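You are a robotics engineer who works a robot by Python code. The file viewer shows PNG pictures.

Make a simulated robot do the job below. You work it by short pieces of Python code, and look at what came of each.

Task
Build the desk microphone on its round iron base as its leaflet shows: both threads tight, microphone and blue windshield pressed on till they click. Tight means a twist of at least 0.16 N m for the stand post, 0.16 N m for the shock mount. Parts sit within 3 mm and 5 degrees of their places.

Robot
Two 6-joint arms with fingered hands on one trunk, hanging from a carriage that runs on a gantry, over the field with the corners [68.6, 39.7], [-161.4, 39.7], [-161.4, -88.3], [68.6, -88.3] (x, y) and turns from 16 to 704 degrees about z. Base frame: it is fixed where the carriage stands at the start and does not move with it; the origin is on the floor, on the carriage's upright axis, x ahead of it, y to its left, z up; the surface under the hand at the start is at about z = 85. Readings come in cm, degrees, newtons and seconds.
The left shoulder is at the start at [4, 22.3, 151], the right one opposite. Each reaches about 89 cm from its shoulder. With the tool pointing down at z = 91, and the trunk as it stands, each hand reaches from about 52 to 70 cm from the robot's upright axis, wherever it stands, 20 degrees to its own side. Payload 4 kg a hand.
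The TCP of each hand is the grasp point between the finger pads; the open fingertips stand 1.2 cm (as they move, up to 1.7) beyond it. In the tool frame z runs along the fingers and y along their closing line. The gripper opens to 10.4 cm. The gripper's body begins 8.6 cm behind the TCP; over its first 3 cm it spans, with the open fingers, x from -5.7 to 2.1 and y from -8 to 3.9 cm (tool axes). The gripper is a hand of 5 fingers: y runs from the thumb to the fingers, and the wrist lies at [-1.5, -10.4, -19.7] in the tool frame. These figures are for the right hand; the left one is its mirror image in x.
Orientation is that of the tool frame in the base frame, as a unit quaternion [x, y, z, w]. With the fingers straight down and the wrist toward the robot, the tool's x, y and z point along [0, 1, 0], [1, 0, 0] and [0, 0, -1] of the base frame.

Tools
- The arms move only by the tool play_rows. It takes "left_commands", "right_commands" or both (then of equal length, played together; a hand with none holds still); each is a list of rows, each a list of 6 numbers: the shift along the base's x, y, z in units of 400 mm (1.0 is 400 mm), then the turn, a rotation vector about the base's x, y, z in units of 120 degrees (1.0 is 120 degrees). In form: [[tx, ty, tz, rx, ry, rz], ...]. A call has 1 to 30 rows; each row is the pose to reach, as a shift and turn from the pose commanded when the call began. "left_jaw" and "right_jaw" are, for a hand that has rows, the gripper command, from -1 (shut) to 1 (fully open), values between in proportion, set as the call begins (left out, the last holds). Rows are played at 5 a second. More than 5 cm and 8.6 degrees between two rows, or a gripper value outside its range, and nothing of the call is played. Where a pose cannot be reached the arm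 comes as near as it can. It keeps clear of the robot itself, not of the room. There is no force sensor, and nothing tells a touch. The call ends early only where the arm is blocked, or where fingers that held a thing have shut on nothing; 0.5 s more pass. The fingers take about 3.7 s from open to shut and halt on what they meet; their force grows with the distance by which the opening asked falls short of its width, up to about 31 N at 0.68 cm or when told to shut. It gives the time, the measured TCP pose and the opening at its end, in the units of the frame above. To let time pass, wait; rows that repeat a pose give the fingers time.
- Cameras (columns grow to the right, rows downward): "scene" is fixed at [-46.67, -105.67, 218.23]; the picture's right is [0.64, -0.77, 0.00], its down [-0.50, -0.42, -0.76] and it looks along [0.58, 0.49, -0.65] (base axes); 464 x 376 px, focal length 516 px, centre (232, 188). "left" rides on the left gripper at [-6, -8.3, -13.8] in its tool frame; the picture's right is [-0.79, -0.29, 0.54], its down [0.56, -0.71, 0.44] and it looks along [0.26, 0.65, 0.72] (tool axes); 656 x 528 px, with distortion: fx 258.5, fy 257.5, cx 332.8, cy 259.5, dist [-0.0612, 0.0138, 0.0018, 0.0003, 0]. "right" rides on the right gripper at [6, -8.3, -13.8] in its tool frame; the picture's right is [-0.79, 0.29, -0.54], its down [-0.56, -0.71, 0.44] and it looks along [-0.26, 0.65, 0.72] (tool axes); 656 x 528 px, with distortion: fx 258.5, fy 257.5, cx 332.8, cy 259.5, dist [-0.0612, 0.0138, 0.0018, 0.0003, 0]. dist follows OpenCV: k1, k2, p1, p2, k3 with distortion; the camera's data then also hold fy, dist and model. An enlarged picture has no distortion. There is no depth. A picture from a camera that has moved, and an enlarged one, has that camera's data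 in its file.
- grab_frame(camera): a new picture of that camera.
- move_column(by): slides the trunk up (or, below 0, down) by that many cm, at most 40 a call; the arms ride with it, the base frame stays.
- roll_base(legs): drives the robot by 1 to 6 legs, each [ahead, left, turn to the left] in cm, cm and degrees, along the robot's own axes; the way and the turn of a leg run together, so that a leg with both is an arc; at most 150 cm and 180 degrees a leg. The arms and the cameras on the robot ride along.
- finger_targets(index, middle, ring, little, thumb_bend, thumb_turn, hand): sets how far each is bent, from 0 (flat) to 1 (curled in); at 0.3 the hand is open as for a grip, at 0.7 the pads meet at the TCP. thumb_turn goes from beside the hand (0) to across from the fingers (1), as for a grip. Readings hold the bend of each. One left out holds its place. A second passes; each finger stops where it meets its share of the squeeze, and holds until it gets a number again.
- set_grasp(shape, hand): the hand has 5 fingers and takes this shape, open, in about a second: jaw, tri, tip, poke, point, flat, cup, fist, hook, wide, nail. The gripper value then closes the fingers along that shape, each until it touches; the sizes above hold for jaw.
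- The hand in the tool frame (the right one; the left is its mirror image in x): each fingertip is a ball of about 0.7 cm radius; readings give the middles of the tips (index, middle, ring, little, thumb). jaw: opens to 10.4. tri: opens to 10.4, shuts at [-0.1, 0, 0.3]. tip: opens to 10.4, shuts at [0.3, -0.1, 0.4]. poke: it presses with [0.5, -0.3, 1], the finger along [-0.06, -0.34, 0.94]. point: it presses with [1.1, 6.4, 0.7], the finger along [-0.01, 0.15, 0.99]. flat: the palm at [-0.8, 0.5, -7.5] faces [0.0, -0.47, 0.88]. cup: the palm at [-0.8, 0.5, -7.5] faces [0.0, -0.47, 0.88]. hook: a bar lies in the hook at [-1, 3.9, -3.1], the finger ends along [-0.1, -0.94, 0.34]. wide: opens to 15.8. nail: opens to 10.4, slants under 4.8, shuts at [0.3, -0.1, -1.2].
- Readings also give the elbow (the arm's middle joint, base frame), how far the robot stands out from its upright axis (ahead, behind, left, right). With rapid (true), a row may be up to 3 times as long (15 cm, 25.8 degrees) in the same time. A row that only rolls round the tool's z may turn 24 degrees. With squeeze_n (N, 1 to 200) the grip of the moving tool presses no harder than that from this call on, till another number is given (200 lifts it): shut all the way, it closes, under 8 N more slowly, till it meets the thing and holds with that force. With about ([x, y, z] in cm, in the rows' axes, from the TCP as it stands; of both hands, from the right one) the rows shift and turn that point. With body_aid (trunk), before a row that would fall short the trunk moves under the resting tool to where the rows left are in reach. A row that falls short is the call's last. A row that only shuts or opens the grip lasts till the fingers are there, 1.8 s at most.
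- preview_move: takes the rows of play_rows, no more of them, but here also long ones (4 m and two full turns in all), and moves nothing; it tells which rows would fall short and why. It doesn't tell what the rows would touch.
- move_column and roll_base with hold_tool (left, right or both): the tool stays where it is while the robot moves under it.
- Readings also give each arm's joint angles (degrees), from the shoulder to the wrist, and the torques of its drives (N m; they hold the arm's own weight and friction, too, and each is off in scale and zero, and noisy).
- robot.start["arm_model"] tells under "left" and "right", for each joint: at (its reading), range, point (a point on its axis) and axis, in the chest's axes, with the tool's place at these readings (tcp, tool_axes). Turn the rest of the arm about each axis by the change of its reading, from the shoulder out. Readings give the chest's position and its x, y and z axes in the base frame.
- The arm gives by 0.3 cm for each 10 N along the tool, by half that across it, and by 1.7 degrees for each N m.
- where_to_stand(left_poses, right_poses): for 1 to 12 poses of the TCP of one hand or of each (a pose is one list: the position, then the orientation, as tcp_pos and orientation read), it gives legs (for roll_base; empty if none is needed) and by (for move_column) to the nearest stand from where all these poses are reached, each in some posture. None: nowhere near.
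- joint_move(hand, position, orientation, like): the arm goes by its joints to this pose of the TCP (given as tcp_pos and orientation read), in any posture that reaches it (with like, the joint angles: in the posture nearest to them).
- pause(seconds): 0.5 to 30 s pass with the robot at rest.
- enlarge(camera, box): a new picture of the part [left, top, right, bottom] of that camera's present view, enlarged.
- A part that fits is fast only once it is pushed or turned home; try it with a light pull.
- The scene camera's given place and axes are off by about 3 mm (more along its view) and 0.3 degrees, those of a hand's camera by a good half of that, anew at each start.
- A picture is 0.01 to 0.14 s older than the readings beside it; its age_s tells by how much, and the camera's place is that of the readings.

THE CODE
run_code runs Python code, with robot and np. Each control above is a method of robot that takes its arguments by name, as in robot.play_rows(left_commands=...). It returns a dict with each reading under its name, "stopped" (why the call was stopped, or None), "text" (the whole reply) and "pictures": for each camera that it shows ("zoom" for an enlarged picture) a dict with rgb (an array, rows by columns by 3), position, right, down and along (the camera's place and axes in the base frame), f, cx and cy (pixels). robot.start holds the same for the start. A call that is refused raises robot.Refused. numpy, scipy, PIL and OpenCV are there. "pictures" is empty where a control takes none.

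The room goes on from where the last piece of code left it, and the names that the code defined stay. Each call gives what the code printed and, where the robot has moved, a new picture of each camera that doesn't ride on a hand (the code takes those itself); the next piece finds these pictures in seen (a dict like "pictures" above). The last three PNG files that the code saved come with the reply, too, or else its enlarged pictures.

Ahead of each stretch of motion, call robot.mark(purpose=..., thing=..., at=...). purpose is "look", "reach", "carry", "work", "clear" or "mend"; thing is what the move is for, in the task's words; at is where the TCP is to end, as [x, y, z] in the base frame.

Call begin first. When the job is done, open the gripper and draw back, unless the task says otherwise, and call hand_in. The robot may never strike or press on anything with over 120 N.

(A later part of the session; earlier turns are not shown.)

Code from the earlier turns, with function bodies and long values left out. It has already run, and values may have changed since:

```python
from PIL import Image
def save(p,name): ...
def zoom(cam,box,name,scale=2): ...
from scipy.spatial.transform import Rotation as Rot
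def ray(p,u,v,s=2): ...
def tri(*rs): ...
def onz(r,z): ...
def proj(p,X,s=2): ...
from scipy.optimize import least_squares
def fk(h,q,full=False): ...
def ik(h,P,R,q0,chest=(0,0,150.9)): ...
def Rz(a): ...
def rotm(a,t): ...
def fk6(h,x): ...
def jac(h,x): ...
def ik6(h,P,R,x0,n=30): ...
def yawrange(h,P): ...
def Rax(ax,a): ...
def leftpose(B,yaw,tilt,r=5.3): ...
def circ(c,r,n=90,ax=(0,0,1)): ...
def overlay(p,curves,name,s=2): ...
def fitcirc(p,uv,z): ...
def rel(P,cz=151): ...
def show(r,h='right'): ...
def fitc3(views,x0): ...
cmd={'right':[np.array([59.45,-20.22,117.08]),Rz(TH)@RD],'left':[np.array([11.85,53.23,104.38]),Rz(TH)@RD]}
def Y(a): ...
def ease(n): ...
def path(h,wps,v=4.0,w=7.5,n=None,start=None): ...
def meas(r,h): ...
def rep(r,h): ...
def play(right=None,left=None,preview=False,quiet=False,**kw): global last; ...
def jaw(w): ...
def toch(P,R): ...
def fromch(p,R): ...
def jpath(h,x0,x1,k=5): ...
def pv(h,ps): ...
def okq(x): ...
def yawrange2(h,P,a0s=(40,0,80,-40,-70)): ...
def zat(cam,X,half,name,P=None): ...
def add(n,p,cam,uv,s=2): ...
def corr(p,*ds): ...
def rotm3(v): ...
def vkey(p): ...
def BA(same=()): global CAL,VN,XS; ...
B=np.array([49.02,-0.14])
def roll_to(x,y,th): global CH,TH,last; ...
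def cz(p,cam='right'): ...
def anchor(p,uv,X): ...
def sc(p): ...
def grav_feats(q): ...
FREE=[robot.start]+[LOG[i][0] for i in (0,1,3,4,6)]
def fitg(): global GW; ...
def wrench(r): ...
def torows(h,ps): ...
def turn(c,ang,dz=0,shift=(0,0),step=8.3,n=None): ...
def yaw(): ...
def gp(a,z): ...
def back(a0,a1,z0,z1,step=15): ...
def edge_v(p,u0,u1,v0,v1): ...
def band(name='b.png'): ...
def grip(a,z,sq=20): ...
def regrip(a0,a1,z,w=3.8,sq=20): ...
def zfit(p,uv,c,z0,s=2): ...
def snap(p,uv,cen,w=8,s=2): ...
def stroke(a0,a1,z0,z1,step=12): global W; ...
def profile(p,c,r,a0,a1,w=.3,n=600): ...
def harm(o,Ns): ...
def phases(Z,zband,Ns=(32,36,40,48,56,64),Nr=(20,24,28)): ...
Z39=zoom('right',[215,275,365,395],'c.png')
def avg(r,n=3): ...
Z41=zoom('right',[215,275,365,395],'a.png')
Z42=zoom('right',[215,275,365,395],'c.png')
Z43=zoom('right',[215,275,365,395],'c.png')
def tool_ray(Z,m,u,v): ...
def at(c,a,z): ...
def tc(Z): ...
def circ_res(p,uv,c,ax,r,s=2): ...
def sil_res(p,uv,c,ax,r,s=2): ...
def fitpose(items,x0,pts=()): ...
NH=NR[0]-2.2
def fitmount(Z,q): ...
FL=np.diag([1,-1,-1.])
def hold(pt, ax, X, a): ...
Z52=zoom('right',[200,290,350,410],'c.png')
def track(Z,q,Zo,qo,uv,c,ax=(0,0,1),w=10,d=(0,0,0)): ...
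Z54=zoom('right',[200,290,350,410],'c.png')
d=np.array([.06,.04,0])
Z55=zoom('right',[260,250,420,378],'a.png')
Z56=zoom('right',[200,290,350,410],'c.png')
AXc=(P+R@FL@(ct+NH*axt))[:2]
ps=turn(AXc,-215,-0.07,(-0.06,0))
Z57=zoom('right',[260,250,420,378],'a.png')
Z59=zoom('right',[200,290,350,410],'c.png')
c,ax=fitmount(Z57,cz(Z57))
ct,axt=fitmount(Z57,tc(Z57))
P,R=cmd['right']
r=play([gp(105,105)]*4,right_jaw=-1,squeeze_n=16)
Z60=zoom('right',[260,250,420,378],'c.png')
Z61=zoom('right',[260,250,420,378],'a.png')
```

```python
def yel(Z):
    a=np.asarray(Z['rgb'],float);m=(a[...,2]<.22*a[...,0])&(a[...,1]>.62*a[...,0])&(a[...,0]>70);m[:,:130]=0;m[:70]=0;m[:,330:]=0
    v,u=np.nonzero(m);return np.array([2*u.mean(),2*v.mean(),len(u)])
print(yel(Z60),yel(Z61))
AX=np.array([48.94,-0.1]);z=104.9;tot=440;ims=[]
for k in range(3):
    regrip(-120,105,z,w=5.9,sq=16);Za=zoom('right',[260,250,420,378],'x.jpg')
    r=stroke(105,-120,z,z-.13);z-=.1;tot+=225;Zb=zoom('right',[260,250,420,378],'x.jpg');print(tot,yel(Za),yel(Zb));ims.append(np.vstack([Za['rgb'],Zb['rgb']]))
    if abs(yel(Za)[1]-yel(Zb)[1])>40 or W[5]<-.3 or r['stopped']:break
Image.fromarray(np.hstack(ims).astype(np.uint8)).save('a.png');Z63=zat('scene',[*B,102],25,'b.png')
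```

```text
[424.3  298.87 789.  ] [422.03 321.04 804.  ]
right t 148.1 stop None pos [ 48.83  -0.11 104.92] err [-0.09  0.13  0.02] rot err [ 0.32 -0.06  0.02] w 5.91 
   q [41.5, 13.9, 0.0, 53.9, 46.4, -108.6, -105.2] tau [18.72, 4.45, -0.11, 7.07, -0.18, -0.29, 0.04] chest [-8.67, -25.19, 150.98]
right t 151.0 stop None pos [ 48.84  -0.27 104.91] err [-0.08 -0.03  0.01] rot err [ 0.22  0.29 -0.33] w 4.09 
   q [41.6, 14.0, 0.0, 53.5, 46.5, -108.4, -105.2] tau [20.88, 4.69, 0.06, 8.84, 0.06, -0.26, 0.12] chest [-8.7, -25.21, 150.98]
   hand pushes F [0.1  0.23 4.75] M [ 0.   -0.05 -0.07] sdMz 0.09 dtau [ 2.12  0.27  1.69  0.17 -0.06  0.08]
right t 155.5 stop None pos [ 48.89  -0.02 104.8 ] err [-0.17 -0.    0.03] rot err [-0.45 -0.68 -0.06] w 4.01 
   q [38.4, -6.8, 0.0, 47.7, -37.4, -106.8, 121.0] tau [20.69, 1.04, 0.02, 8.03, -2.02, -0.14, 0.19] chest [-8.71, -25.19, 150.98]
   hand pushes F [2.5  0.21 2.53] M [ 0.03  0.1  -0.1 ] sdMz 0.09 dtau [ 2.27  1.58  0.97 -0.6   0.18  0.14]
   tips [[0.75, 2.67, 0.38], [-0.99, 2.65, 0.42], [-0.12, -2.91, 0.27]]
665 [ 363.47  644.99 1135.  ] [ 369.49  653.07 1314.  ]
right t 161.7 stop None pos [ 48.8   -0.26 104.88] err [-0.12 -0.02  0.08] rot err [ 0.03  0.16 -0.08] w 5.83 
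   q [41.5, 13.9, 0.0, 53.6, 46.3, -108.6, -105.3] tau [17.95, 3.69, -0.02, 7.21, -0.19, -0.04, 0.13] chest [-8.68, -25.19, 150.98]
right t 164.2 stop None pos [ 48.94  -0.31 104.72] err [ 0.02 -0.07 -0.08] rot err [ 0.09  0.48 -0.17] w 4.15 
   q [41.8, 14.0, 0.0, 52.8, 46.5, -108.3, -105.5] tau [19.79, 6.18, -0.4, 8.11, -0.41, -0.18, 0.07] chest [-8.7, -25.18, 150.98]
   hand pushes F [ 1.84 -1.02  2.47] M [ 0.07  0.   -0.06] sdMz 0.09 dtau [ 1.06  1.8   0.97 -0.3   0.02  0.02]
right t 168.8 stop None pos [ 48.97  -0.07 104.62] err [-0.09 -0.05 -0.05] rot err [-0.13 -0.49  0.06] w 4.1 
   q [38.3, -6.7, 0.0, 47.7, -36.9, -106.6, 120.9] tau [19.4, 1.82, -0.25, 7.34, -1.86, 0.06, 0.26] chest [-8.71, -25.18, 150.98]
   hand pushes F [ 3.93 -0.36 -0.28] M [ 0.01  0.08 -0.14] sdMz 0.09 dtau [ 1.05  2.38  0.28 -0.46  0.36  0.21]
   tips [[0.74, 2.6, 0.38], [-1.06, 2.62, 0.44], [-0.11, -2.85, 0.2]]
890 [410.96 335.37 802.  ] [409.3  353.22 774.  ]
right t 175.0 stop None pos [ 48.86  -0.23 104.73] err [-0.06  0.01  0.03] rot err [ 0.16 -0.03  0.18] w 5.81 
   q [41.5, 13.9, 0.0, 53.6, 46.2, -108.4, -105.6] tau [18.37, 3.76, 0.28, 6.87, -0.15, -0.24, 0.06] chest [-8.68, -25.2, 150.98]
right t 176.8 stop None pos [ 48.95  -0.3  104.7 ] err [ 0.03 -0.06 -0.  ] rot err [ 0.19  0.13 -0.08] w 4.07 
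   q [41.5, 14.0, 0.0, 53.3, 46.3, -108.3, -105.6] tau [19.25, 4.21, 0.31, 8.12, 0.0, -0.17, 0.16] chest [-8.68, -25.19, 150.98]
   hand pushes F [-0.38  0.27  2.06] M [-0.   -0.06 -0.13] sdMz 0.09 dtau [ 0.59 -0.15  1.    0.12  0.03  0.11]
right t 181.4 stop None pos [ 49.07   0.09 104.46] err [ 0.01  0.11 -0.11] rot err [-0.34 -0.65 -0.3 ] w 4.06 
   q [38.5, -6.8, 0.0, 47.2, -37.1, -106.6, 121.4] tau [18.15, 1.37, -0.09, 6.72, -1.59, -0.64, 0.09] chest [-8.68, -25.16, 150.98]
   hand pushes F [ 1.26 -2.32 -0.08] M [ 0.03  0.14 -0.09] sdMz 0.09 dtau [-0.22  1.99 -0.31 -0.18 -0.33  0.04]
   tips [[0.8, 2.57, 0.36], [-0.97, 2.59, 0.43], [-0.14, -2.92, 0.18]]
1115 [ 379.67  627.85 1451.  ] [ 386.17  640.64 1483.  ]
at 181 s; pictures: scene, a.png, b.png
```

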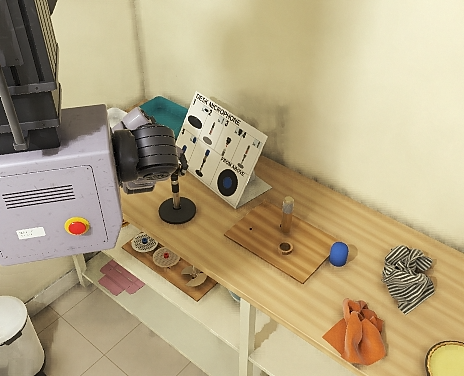

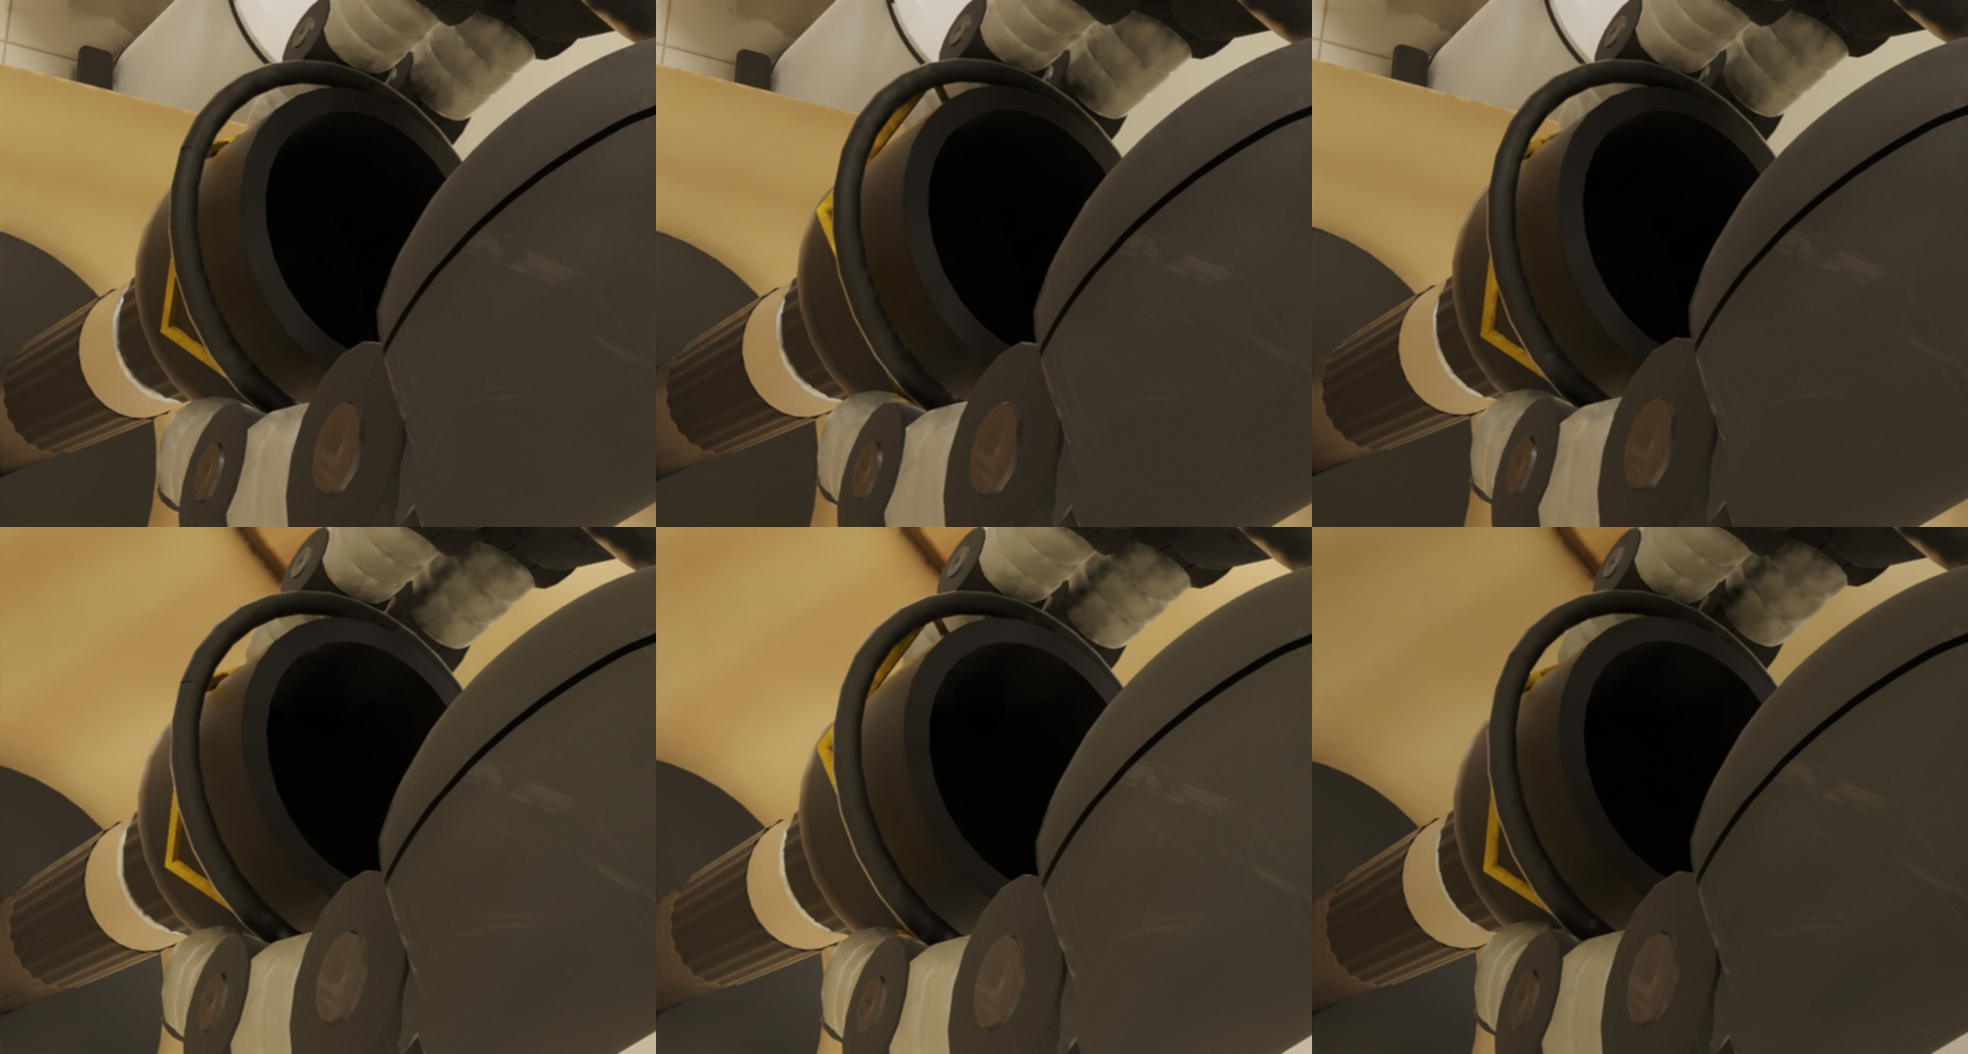

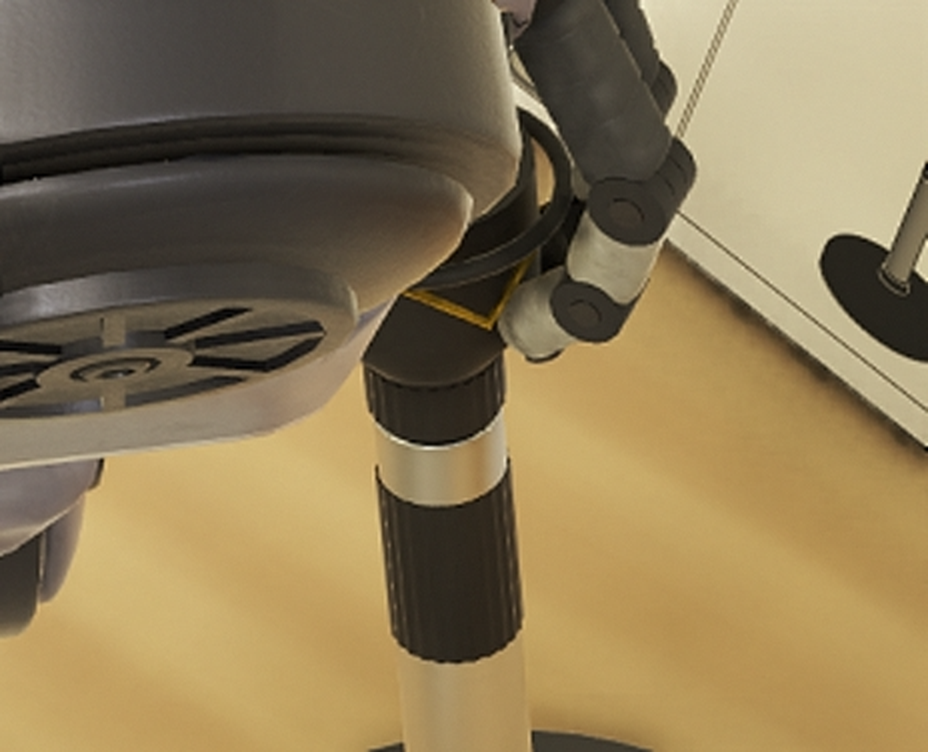

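```python
ims=[]
regrip(-120,105,104.6,w=5.9,sq=16);Za=zoom('right',[260,250,420,378],'x.jpg');ims.append(Za['rgb']);print(yel(Za))
a=105;z=104.6
for a1,z1 in ((-20,104.5),(-120,104.45)):
    r=stroke(a,a1,z,z1);tot+=a-a1;a,z=a1,z1;Zb=zoom('right',[260,250,420,378],'x.jpg');print(tot,yel(Zb));ims.append(Zb['rgb'])
    if abs(yel(Za)[1]-yel(Zb)[1])>40 or W[5]<-.28 or r['stopped']:break
Image.fromarray(np.hstack(ims).astype(np.uint8)).save('a.png');Z64=zat('scene',[*B,102],25,'b.png')
```

```text
right t 187.1 stop None pos [ 48.8   -0.2  104.77] err [-0.12  0.04  0.17] rot err [ 0.16  0.38 -0.08] w 5.81 
   q [42.0, 13.8, 0.0, 52.4, 46.1, -108.2, -105.7] tau [18.63, 3.54, -0.18, 7.03, -0.03, -0.29, 0.04] chest [-8.67, -25.19, 150.98]
right t 189.0 stop None pos [ 48.96  -0.2  104.64] err [0.04 0.04 0.04] rot err [ 0.22  0.7  -0.17] w 4.11 
   q [42.1, 13.9, 0.0, 52.0, 46.5, -108.0, -105.8] tau [19.34, 5.16, -0.47, 7.2, -0.28, -0.46, 0.13] chest [-8.68, -25.18, 150.98]
   hand pushes F [ 0.32 -1.3   1.71] M [-0.    0.01 -0.04] sdMz 0.09 dtau [ 0.58  0.91  0.1  -0.18 -0.25  0.08]
[391.03 340.51 800.  ]
right t 192.0 stop None pos [ 48.76  -0.14 104.61] err [-0.08 -0.14  0.11] rot err [ 0.49 -0.53 -0.13] w 4.09 
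   q [11.4, 0.1, 0.0, 93.3, -12.9, -69.2, 21.1] tau [14.15, 1.37, -0.08, 8.75, -1.2, 0.98, 0.08] chest [-8.71, -25.19, 150.98]
   hand pushes F [0.05 0.98 2.35] M [-0.09  0.05 -0.  ] sdMz 0.09 dtau [ 2.04 -0.17  0.77 -0.07  0.28  0.03]
   tips [[0.82, 2.73, 0.42], [-1.06, 2.46, 0.38], [0.03, -2.87, 0.29]]
1240 [398.6  329.13 932.  ]
right t 194.4 stop None pos [ 48.95  -0.08 104.46] err [-0.11 -0.06  0.01] rot err [-0.58 -0.59 -0.17] w 4.09 
   q [38.4, -6.8, 0.0, 47.0, -37.2, -106.6, 121.3] tau [18.65, 0.47, -0.05, 7.57, -1.6, 0.24, 0.25] chest [-8.71, -25.19, 150.98]
   hand pushes F [ 2.98  0.84 -1.11] M [ 0.04 -0.02 -0.1 ] sdMz 0.09 dtau [ 0.33  1.13  0.56 -0.19  0.57  0.2 ]
   tips [[0.83, 2.63, 0.37], [-1.08, 2.49, 0.26], [-0.09, -3.01, 0.22]]
1340 [381.06 364.43 746.  ]
at 194 s; pictures: scene, a.png, b.png
```

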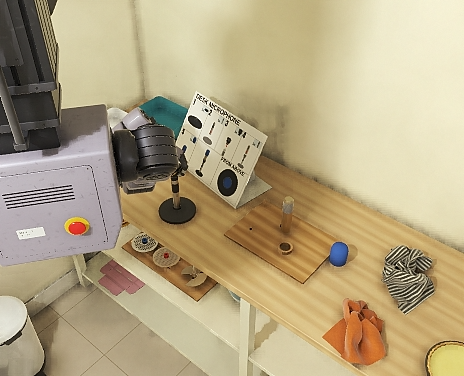

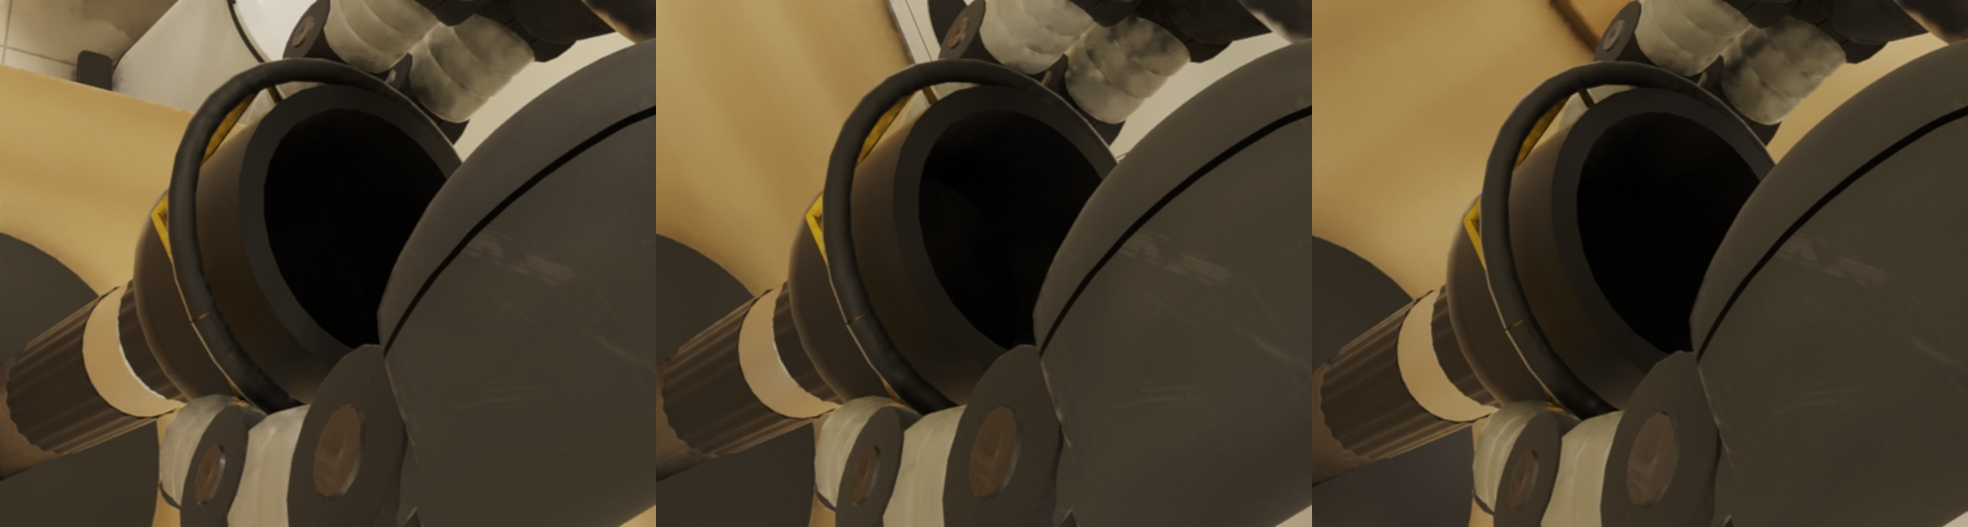

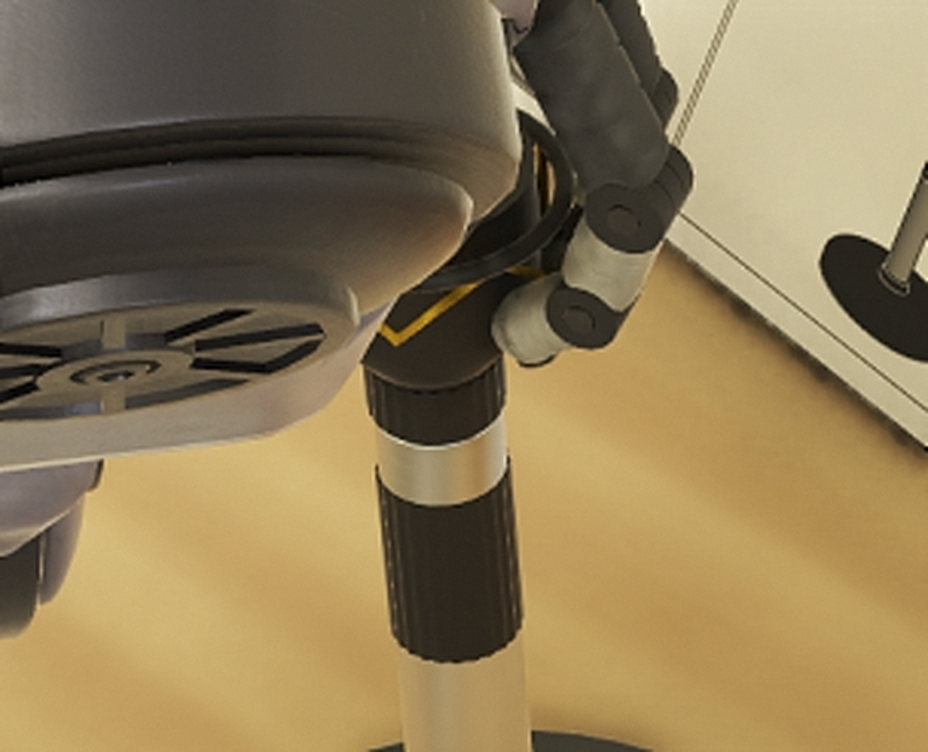

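```python
ims=[]
r0=regrip(-120,90,104.55,w=5.9,sq=24);Za=zoom('right',[260,250,420,378],'x.jpg');ims.append(Za['rgb']);print(yel(Za));tot0=tot
a=90;z=104.55
for a1,z1 in ((10,104.25),(-5,104.22),(-17,104.2),(-29,104.2),(-41,104.2)):
    r=stroke(a,a1,z,z1,step=9 if a==90 else 6);tot+=a-a1;a,z=a1,z1;Zb=zoom('right',[260,250,420,378],'x.jpg');print(tot,yel(Zb));ims.append(Zb['rgb'])
    lag=np.degrees(Rot.from_matrix(meas(r,'right')[1]@cmd['right'][1].T).as_rotvec())[2]
    if abs(yel(Za)[1]-yel(Zb)[1])>35 or W[5]<-.22 or lag>.45 or r['stopped']:break
Image.fromarray(np.hstack([ims[0],ims[-2],ims[-1]]).astype(np.uint8)).save('a.png');Z65=zoom('right',[200,290,350,410],'c.png');phases(Z65,95.8)
```

```text
right t 199.7 stop None pos [ 48.87  -0.24 104.55] err [-0.01 -0.01  0.  ] rot err [ 0.36  0.31 -0.28] w 5.83 
   q [34.7, 16.4, 0.0, 64.4, 51.6, -101.9, -89.3] tau [16.21, 4.71, -0.3, 7.33, -0.04, -0.05, 0.01] chest [-8.67, -25.18, 150.98]
right t 201.9 stop None pos [ 48.79  -0.34 104.25] err [-0.09 -0.11 -0.3 ] rot err [ 0.46  0.87 -0.08] w 4.01 
   q [35.0, 16.4, 0.0, 63.4, 52.1, -101.9, -89.9] tau [18.06, 4.48, -0.03, 7.78, 0.23, -0.4, 0.15] chest [-8.66, -25.19, 150.98]
   hand pushes F [-1.64 -0.58  2.67] M [-0.07 -0.05  0.01] sdMz 0.09 dtau [ 0.73 -0.66  0.51  0.23 -0.38  0.1 ]
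[ 426.23  633.79 1270.  ]
right t 204.4 stop None pos [ 48.82   0.02 104.15] err [ 0.02  0.08 -0.1 ] rot err [ 1.28 -0.07  0.14] w 3.96 
   q [11.0, 9.7, 0.0, 96.1, 16.3, -69.5, -9.1] tau [13.54, 3.9, -0.23, 7.91, -0.49, 0.86, 0.14] chest [-8.69, -25.21, 150.98]
   hand pushes F [0.38 1.7  0.19] M [-0.07  0.17  0.03] sdMz 0.09 dtau [ 1.54 -0.13 -0.11  0.29  0.14  0.09]
   tips [[0.72, 2.74, 0.31], [-0.92, 2.56, 0.28], [0.09, -2.69, 0.18]]
1420 [ 422.71  641.41 1462.  ]
right t 205.7 stop None pos [ 48.7    0.05 104.26] err [-0.12  0.08  0.04] rot err [ 0.96 -0.37  0.16] w 3.96 
   q [10.6, 4.5, 0.0, 95.6, 1.3, -68.3, 5.7] tau [12.94, 4.76, -0.78, 7.73, -1.64, 0.67, 0.16] chest [-8.72, -25.17, 150.98]
   hand pushes F [ 2.98 -1.45  0.2 ] M [-0.08  0.14 -0.22] sdMz 0.09 dtau [ 1.05  2.07 -0.32 -0.67 -0.07  0.11]
   tips [[0.72, 2.74, 0.31], [-0.92, 2.56, 0.28], [-0.19, -2.66, 0.19]]
1435 [ 437.28  638.91 1511.  ]
   base (np.float64(0.006), 48, np.float64(-3.3)) ribs (np.float64(0.0159), 24, np.float64(6.65))
at 206 s; pictures: scene, a.png, c.png
```

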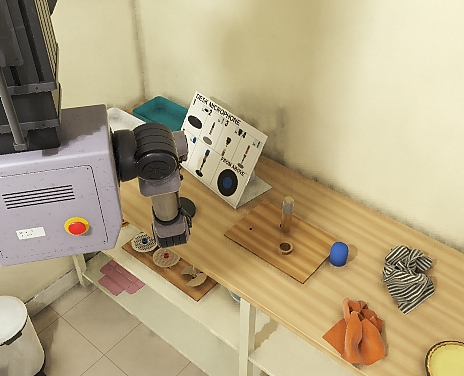

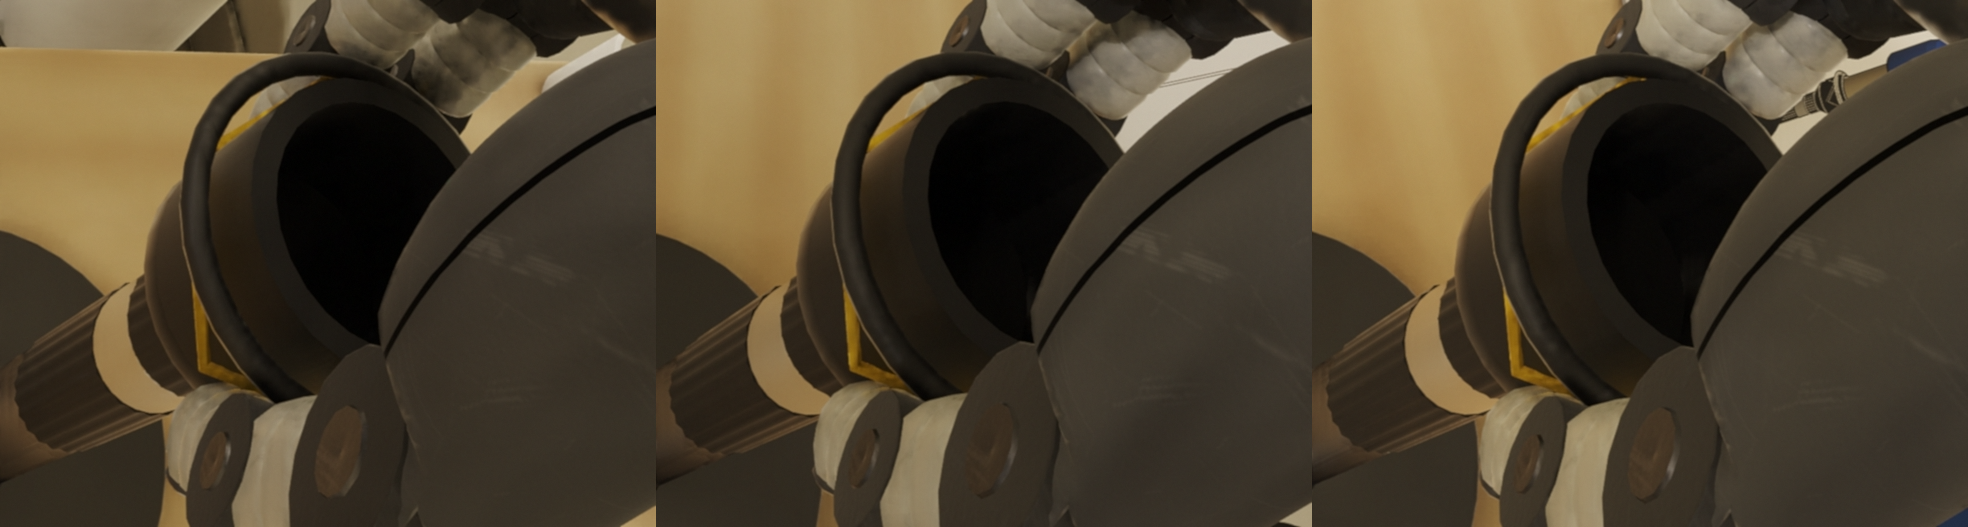

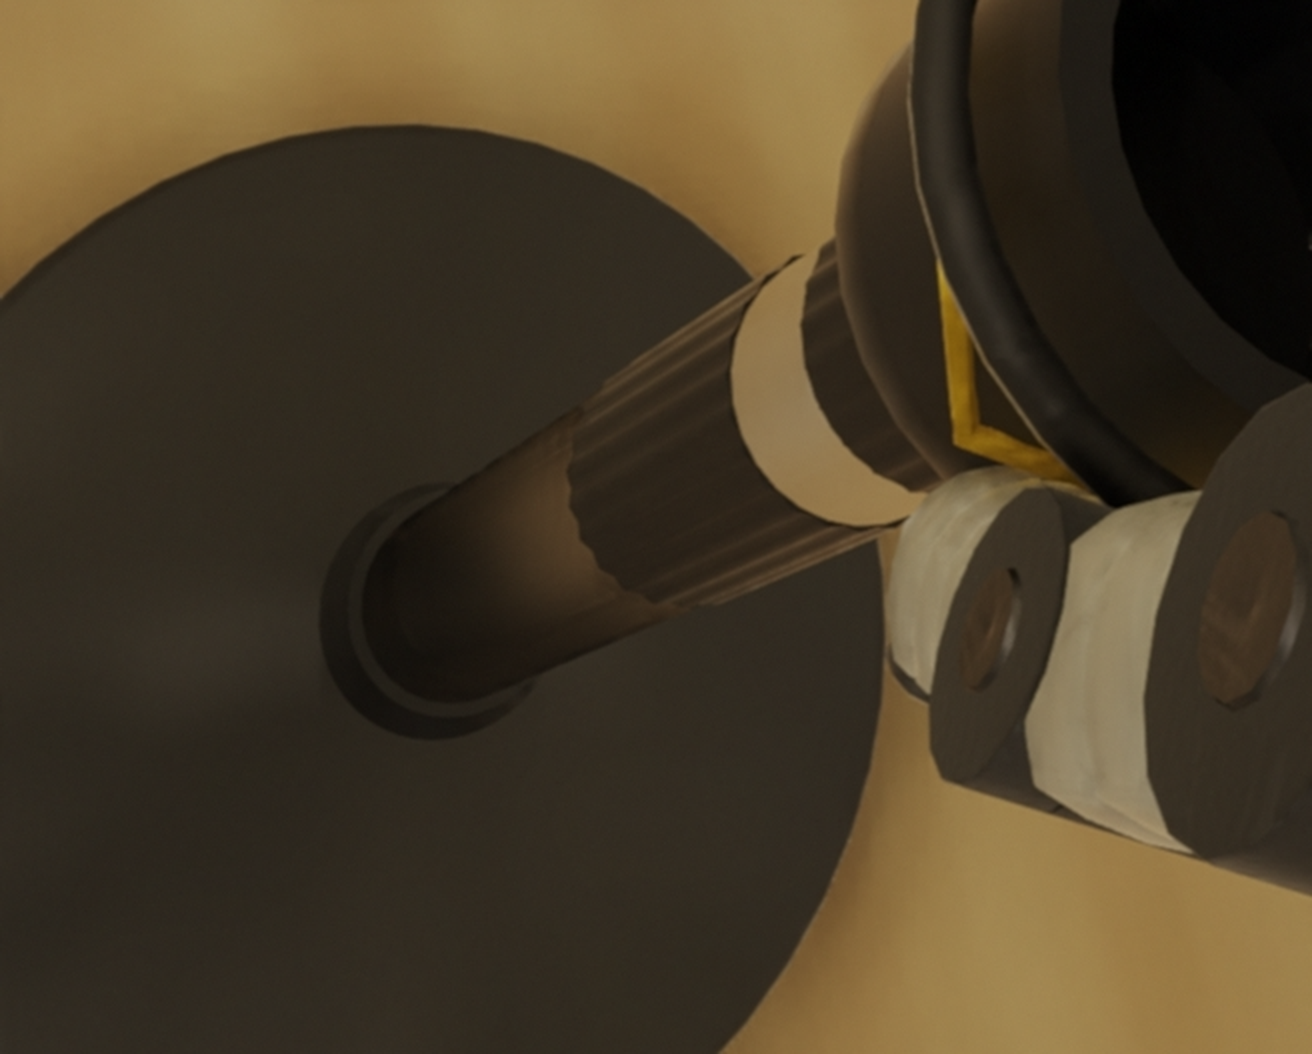

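```python
r=stroke(-5,-15,104.22,104.1,step=4);wrench(avg(r,2))
Zb=zoom('right',[260,250,420,378],'a.png');print(yel(Zb));Z66=zoom('right',[200,290,350,410],'c.png');phases(Z66,95.8)
```

```text
right t 207.0 stop None pos [ 48.69   0.23 104.24] err [-0.14  0.24  0.14] rot err [ 0.93 -0.71  0.51] w 3.97 
   q [11.0, 1.5, 0.0, 93.9, -8.0, -67.9, 15.3] tau [11.32, 4.83, -0.32, 7.12, -2.25, -0.17, -0.03] chest [-8.58, -25.05, 150.95]
   hand pushes F [ 2.2  -5.61  0.09] M [-0.13  0.1  -0.22] sdMz 0.09 dtau [-0.67  2.93 -0.91 -1.18 -0.89 -0.08]
   tips [[0.72, 2.74, 0.31], [-0.92, 2.56, 0.28], [0.0, -2.67, 0.18]]
   sd [0.36 0.3  0.27 0.06 0.01 0.07]
   hand pushes F [ 1.73 -5.94  0.48] M [-0.04  0.12 -0.25] sdMz 0.09 dtau [-1.02  3.13 -0.59 -1.11 -0.89 -0.  ]
[ 428.27  636.32 1546.  ]
   base (np.float64(0.0059), 48, np.float64(3.38)) ribs (np.float64(0.0123), 28, np.float64(-4.4))
at 208 s; pictures: scene, a.png, c.png
```

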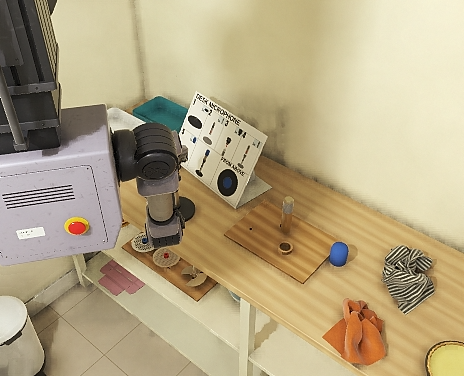

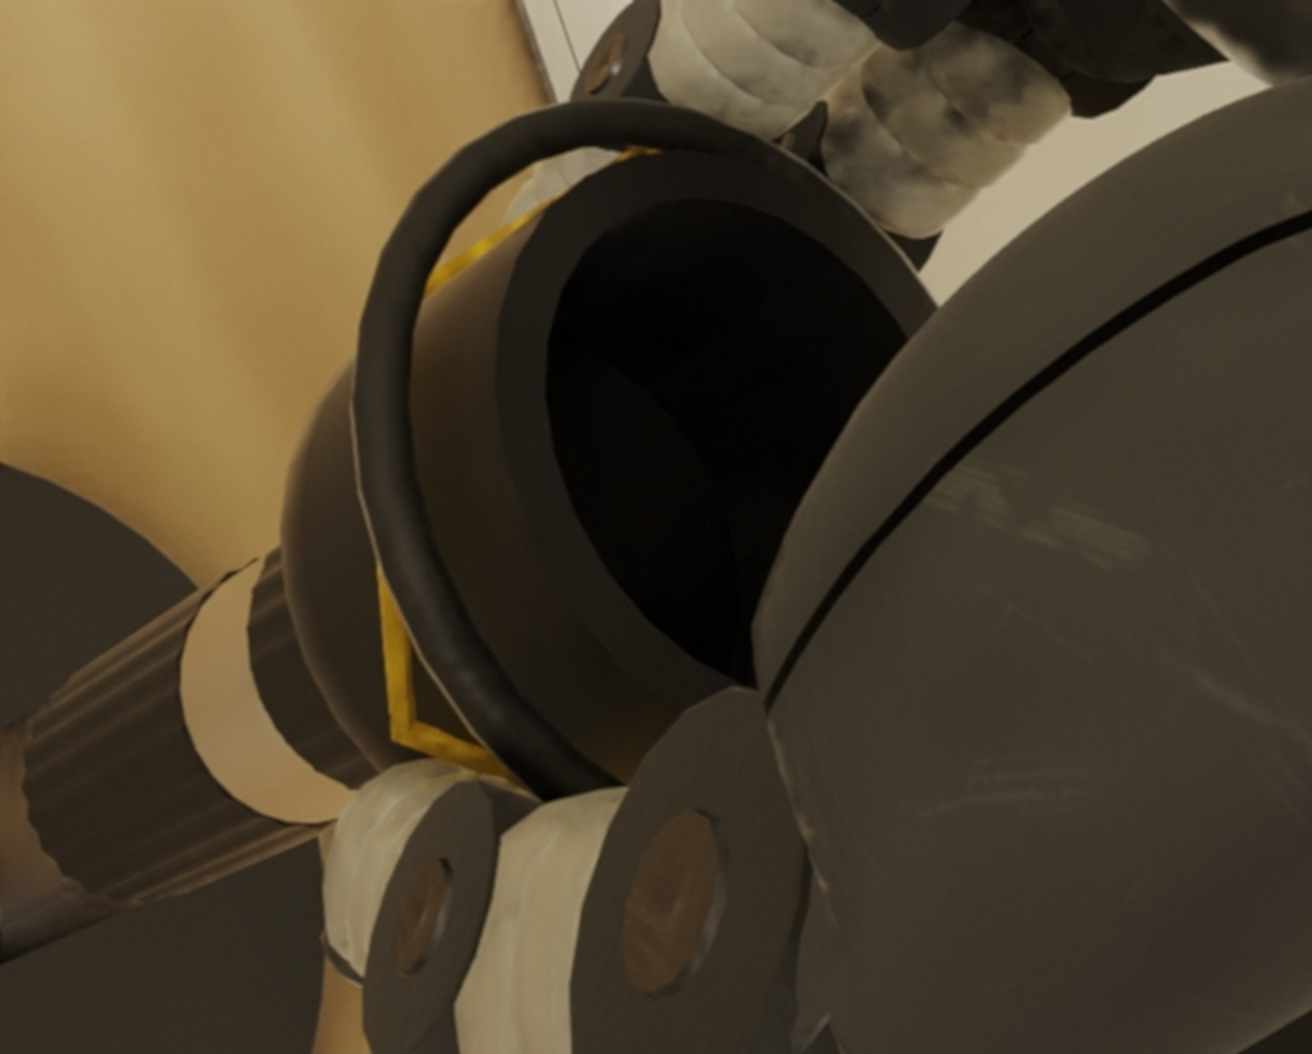

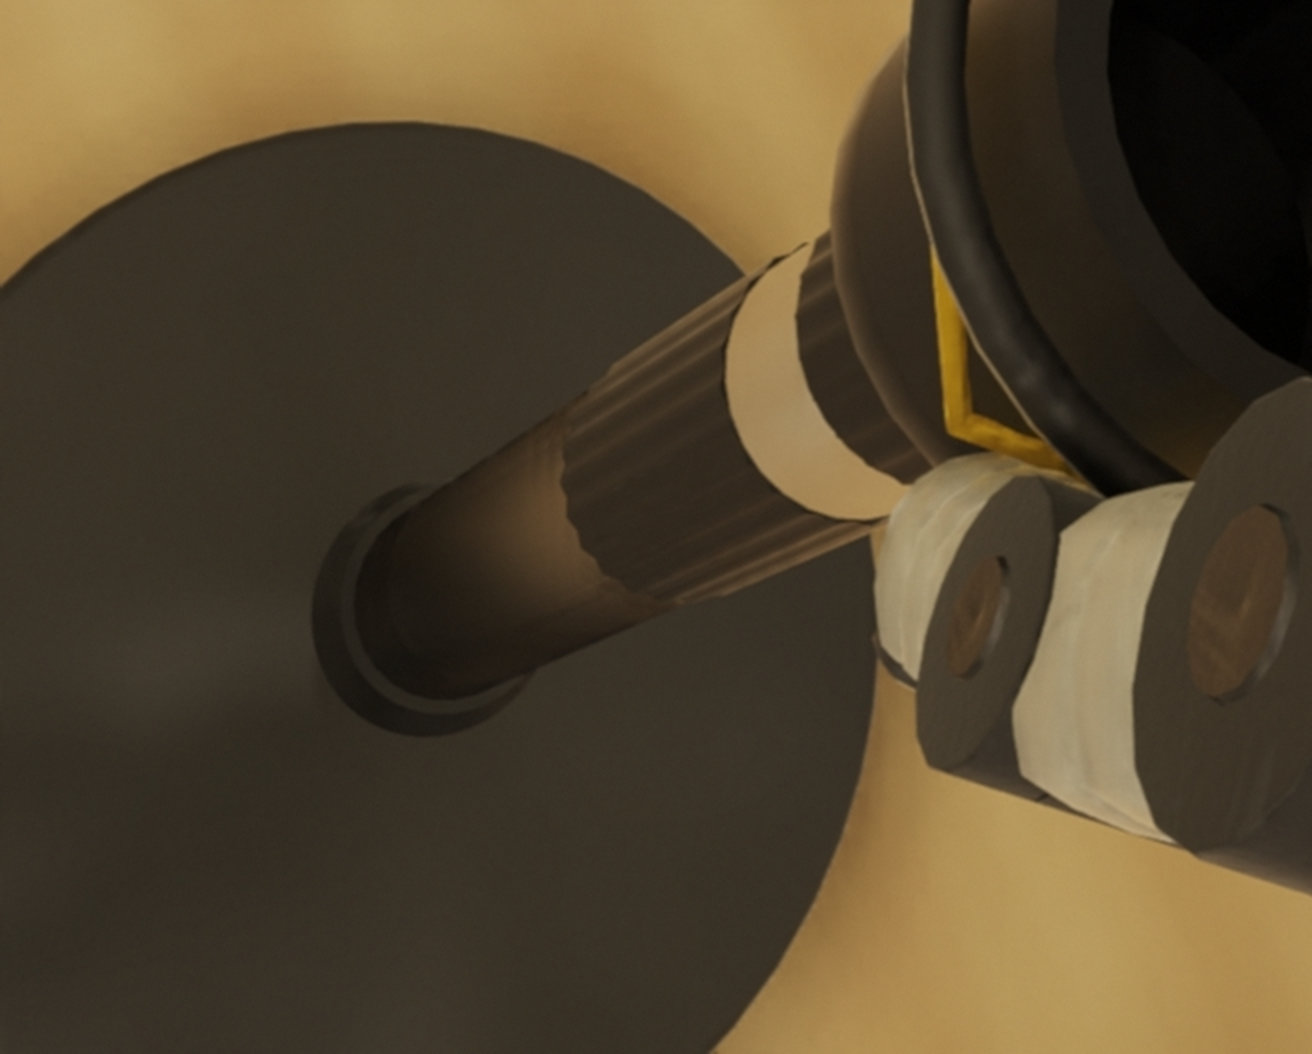

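```python
def autocirc(p,c,r,a0,a1,w=10,n=25,it=2,fixr=False):
    c=np.array(c,float);ac=np.degrees(np.arctan2(*(p['position'][:2]-c[:2])[::-1]))
    for k in range(it):
        A=np.radians(ac+np.linspace(a0,a1,n));uv=proj(p,c+r*np.c_[np.cos(A),np.sin(A),0*A]);uv=snap(p,uv,proj(p,c)[0],w/(1+k))
        P=np.array([onz(ray(p,u,v),c[2])[:2] for u,v in uv])
        s=least_squares(lambda x:np.r_[np.linalg.norm(P-x[:2],axis=1)-x[2],(x[2]-r)*(30 if fixr else 0)],np.r_[c[:2],r],loss='soft_l1',f_scale=.01);c[:2]=s.x[:2];r=s.x[2]
    return c,r,uv
def phases2(Z):
    p=cz(Z);c,r_,_=autocirc(p,XS['boss'],1.42,-75,75,w=9,fixr=True);cb,rb,_=autocirc(p,[*c[:2],86.5],7.0,-140,-60,w=12,fixr=True)
    ct_,_,_=autocirc(p,[*c[:2],99.73],1.28,-70,70,w=20,fixr=True);cm=c[:2]+(ct_[:2]-c[:2])*.66
    ac=np.degrees(np.arctan2(*(p['position'][:2]-c[:2])[::-1]))
    print(c[:2],cb[:2],ct_[:2],'base',harm(profile(p,[*c[:2],86.5],7.0,ac-140,ac-60),[48])[::2],'ribs',harm(profile(p,[*cm,95.75],1.3,ac-55,ac+45),[24])[::2])
for Z in (Z39,Z41,Z42,Z43,Z52,Z54,Z56,Z59,Z65,Z66): phases2(Z)
p=band()
```

```text
Traceback (most recent call last):
  File "code64", line 14, in <module>
    for Z in (Z39,Z41,Z42,Z43,Z52,Z54,Z56,Z59,Z65,Z66): phases2(Z)
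                                                        ~~~~~~~^^^
  File "code64", line 10, in phases2
    p=cz(Z);c,r_,_=autocirc(p,XS['boss'],1.42,-75,75,w=9,fixr=True);cb,rb,_=autocirc(p,[*c[:2],86.5],7.0,-140,-60,w=12,fixr=True)
                   ~~~~~~~~^^^^^^^^^^^^^^^^^^^^^^^^^^^^^^^^^^^^^^^^
  File "code64", line 5, in autocirc
    A=np.radians(ac+np.linspace(a0,a1,n));uv=proj(p,c+r*np.c_[np.cos(A),np.sin(A),0*A]);uv=snap(p,uv,proj(p,c)[0],w/(1+k))
                                                    ~^~~~~~~~~~~~~~~~~~~~~~~~~~~~~~~~~
ValueError: operands could not be broadcast together with shapes (4,) (25,3)
at 208 s; pictures: none, as the robot has not moved
```

```python
_ac=autocirc
def autocirc(p,c,*a,**k): return _ac(p,np.array(c,float)[:3],*a,**k)
for Z in (Z39,Z41,Z42,Z43,Z52,Z54,Z56,Z59,Z65,Z66):
    try: phases2(Z)
    except Exception as e: print(e)
p=band()
```

```text
[49.12 -0.11] [49.01 -0.3 ] [49.07 -0.29] base (np.float64(0.0048), np.float64(-3.38)) ribs (np.float64(0.0177), np.float64(1.84))
[49.11 -0.19] [49.1  -0.19] [49.12 -0.21] base (np.float64(0.006), np.float64(-3.09)) ribs (np.float64(0.0183), np.float64(-0.81))
[49.04 -0.18] [48.99 -0.2 ] [49.04 -0.19] base (np.float64(0.0054), np.float64(-3.04)) ribs (np.float64(0.0186), np.float64(-0.83))
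[49.01 -0.17] [48.87 -0.03] [48.91  0.01] base (np.float64(0.0057), np.float64(-1.69)) ribs (np.float64(0.0137), np.float64(-1.89))
[49.04 -0.09] [48.98 -0.19] [48.95 -0.22] base (np.float64(0.0057), np.float64(-1.31)) ribs (np.float64(0.0159), np.float64(-2.42))
[48.99 -0.14] [49.01 -0.31] [48.96 -0.29] base (np.float64(0.0056), np.float64(-0.8)) ribs (np.float64(0.0159), np.float64(-1.41))
[49.04 -0.08] [48.99 -0.24] [48.99 -0.22] base (np.float64(0.0055), np.float64(-0.88)) ribs (np.float64(0.0169), np.float64(-2.04))
[49.06 -0.24] [48.86 -0.12] [48.93 -0.1 ] base (np.float64(0.0056), np.float64(-2.34)) ribs (np.float64(0.0149), np.float64(2.43))
[49.09 -0.12] [48.96 -0.01] [49.02  0.03] base (np.float64(0.0061), np.float64(-2.89)) ribs (np.float64(0.0163), np.float64(-3.53))
[49.   -0.06] [48.85  0.15] [48.89  0.19] base (np.float64(0.0052), np.float64(2.29)) ribs (np.float64(0.0152), np.float64(7.1))
band edge 265.7 base top edge 343.4
at 208 s; pictures: b.png
```

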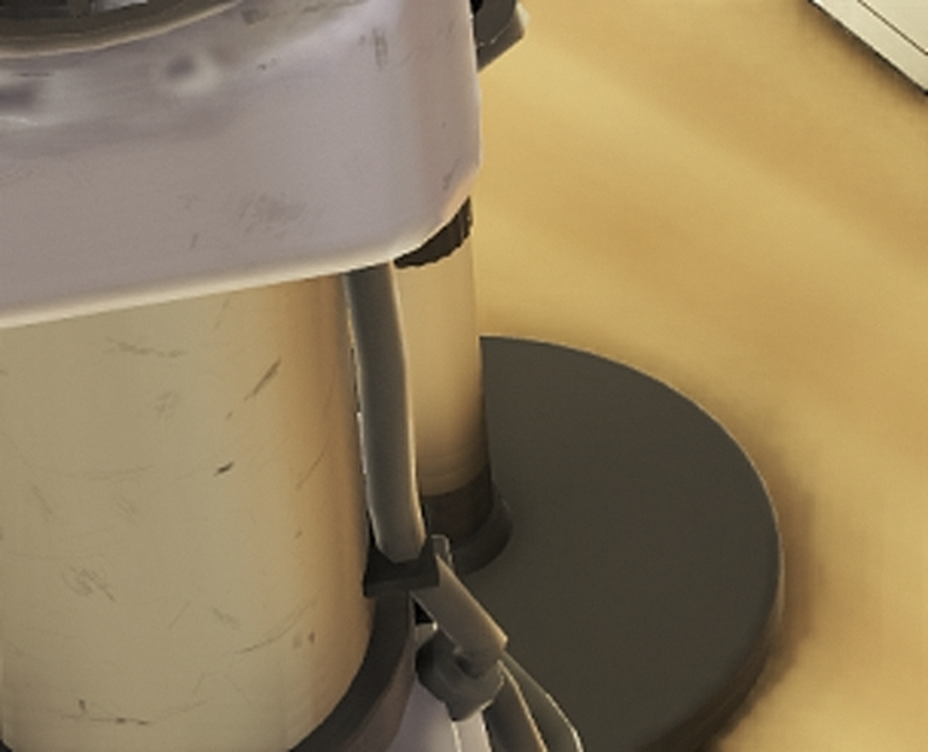

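```python
ps=[]
for s,t in zip([.35,.7,1,1,1,1],[0,0,.1,.4,.75,1]):
    AX=np.array([48.94,-0.1])+s*np.array([-.04,.2]);ps.append(gp(-15-5*t,104.1-.35*s))
r=play(ps);print([r['right_fingertips'][i] for i in (0,1,4)]);wrench(avg(r,2))
Zb=zoom('right',[260,250,420,378],'a.png');print(yel(Zb));Z67=zoom('right',[200,290,350,410],'c.png');p=band()
```

```text
right t 209.5 stop None pos [ 48.8   0.5 104.2] err [0.   0.3  0.45] rot err [ 1.1  -0.86  0.48] w 3.99 
   q [11.5, 0.0, 0.0, 92.5, -12.5, -67.7, 20.6] tau [9.76, 4.38, -0.21, 4.37, -1.2, 0.19, 0.12] chest [-8.58, -25.1, 150.96]
[[0.82, 2.58, 0.28], [-0.99, 2.47, 0.34], [-0.11, -2.78, 0.2]]
   sd [0.19 0.55 0.01 0.06 0.03 0.03]
   hand pushes F [ 6.3  -0.02 -9.52] M [-0.04  0.13 -0.23] sdMz 0.09 dtau [-2.59  2.31 -3.64 -0.14 -0.54  0.05]
[ 437.91  647.98 1543.  ]
band edge 265.6 base top edge 342.8
at 211 s; pictures: scene, a.png, c.png, b.png
```

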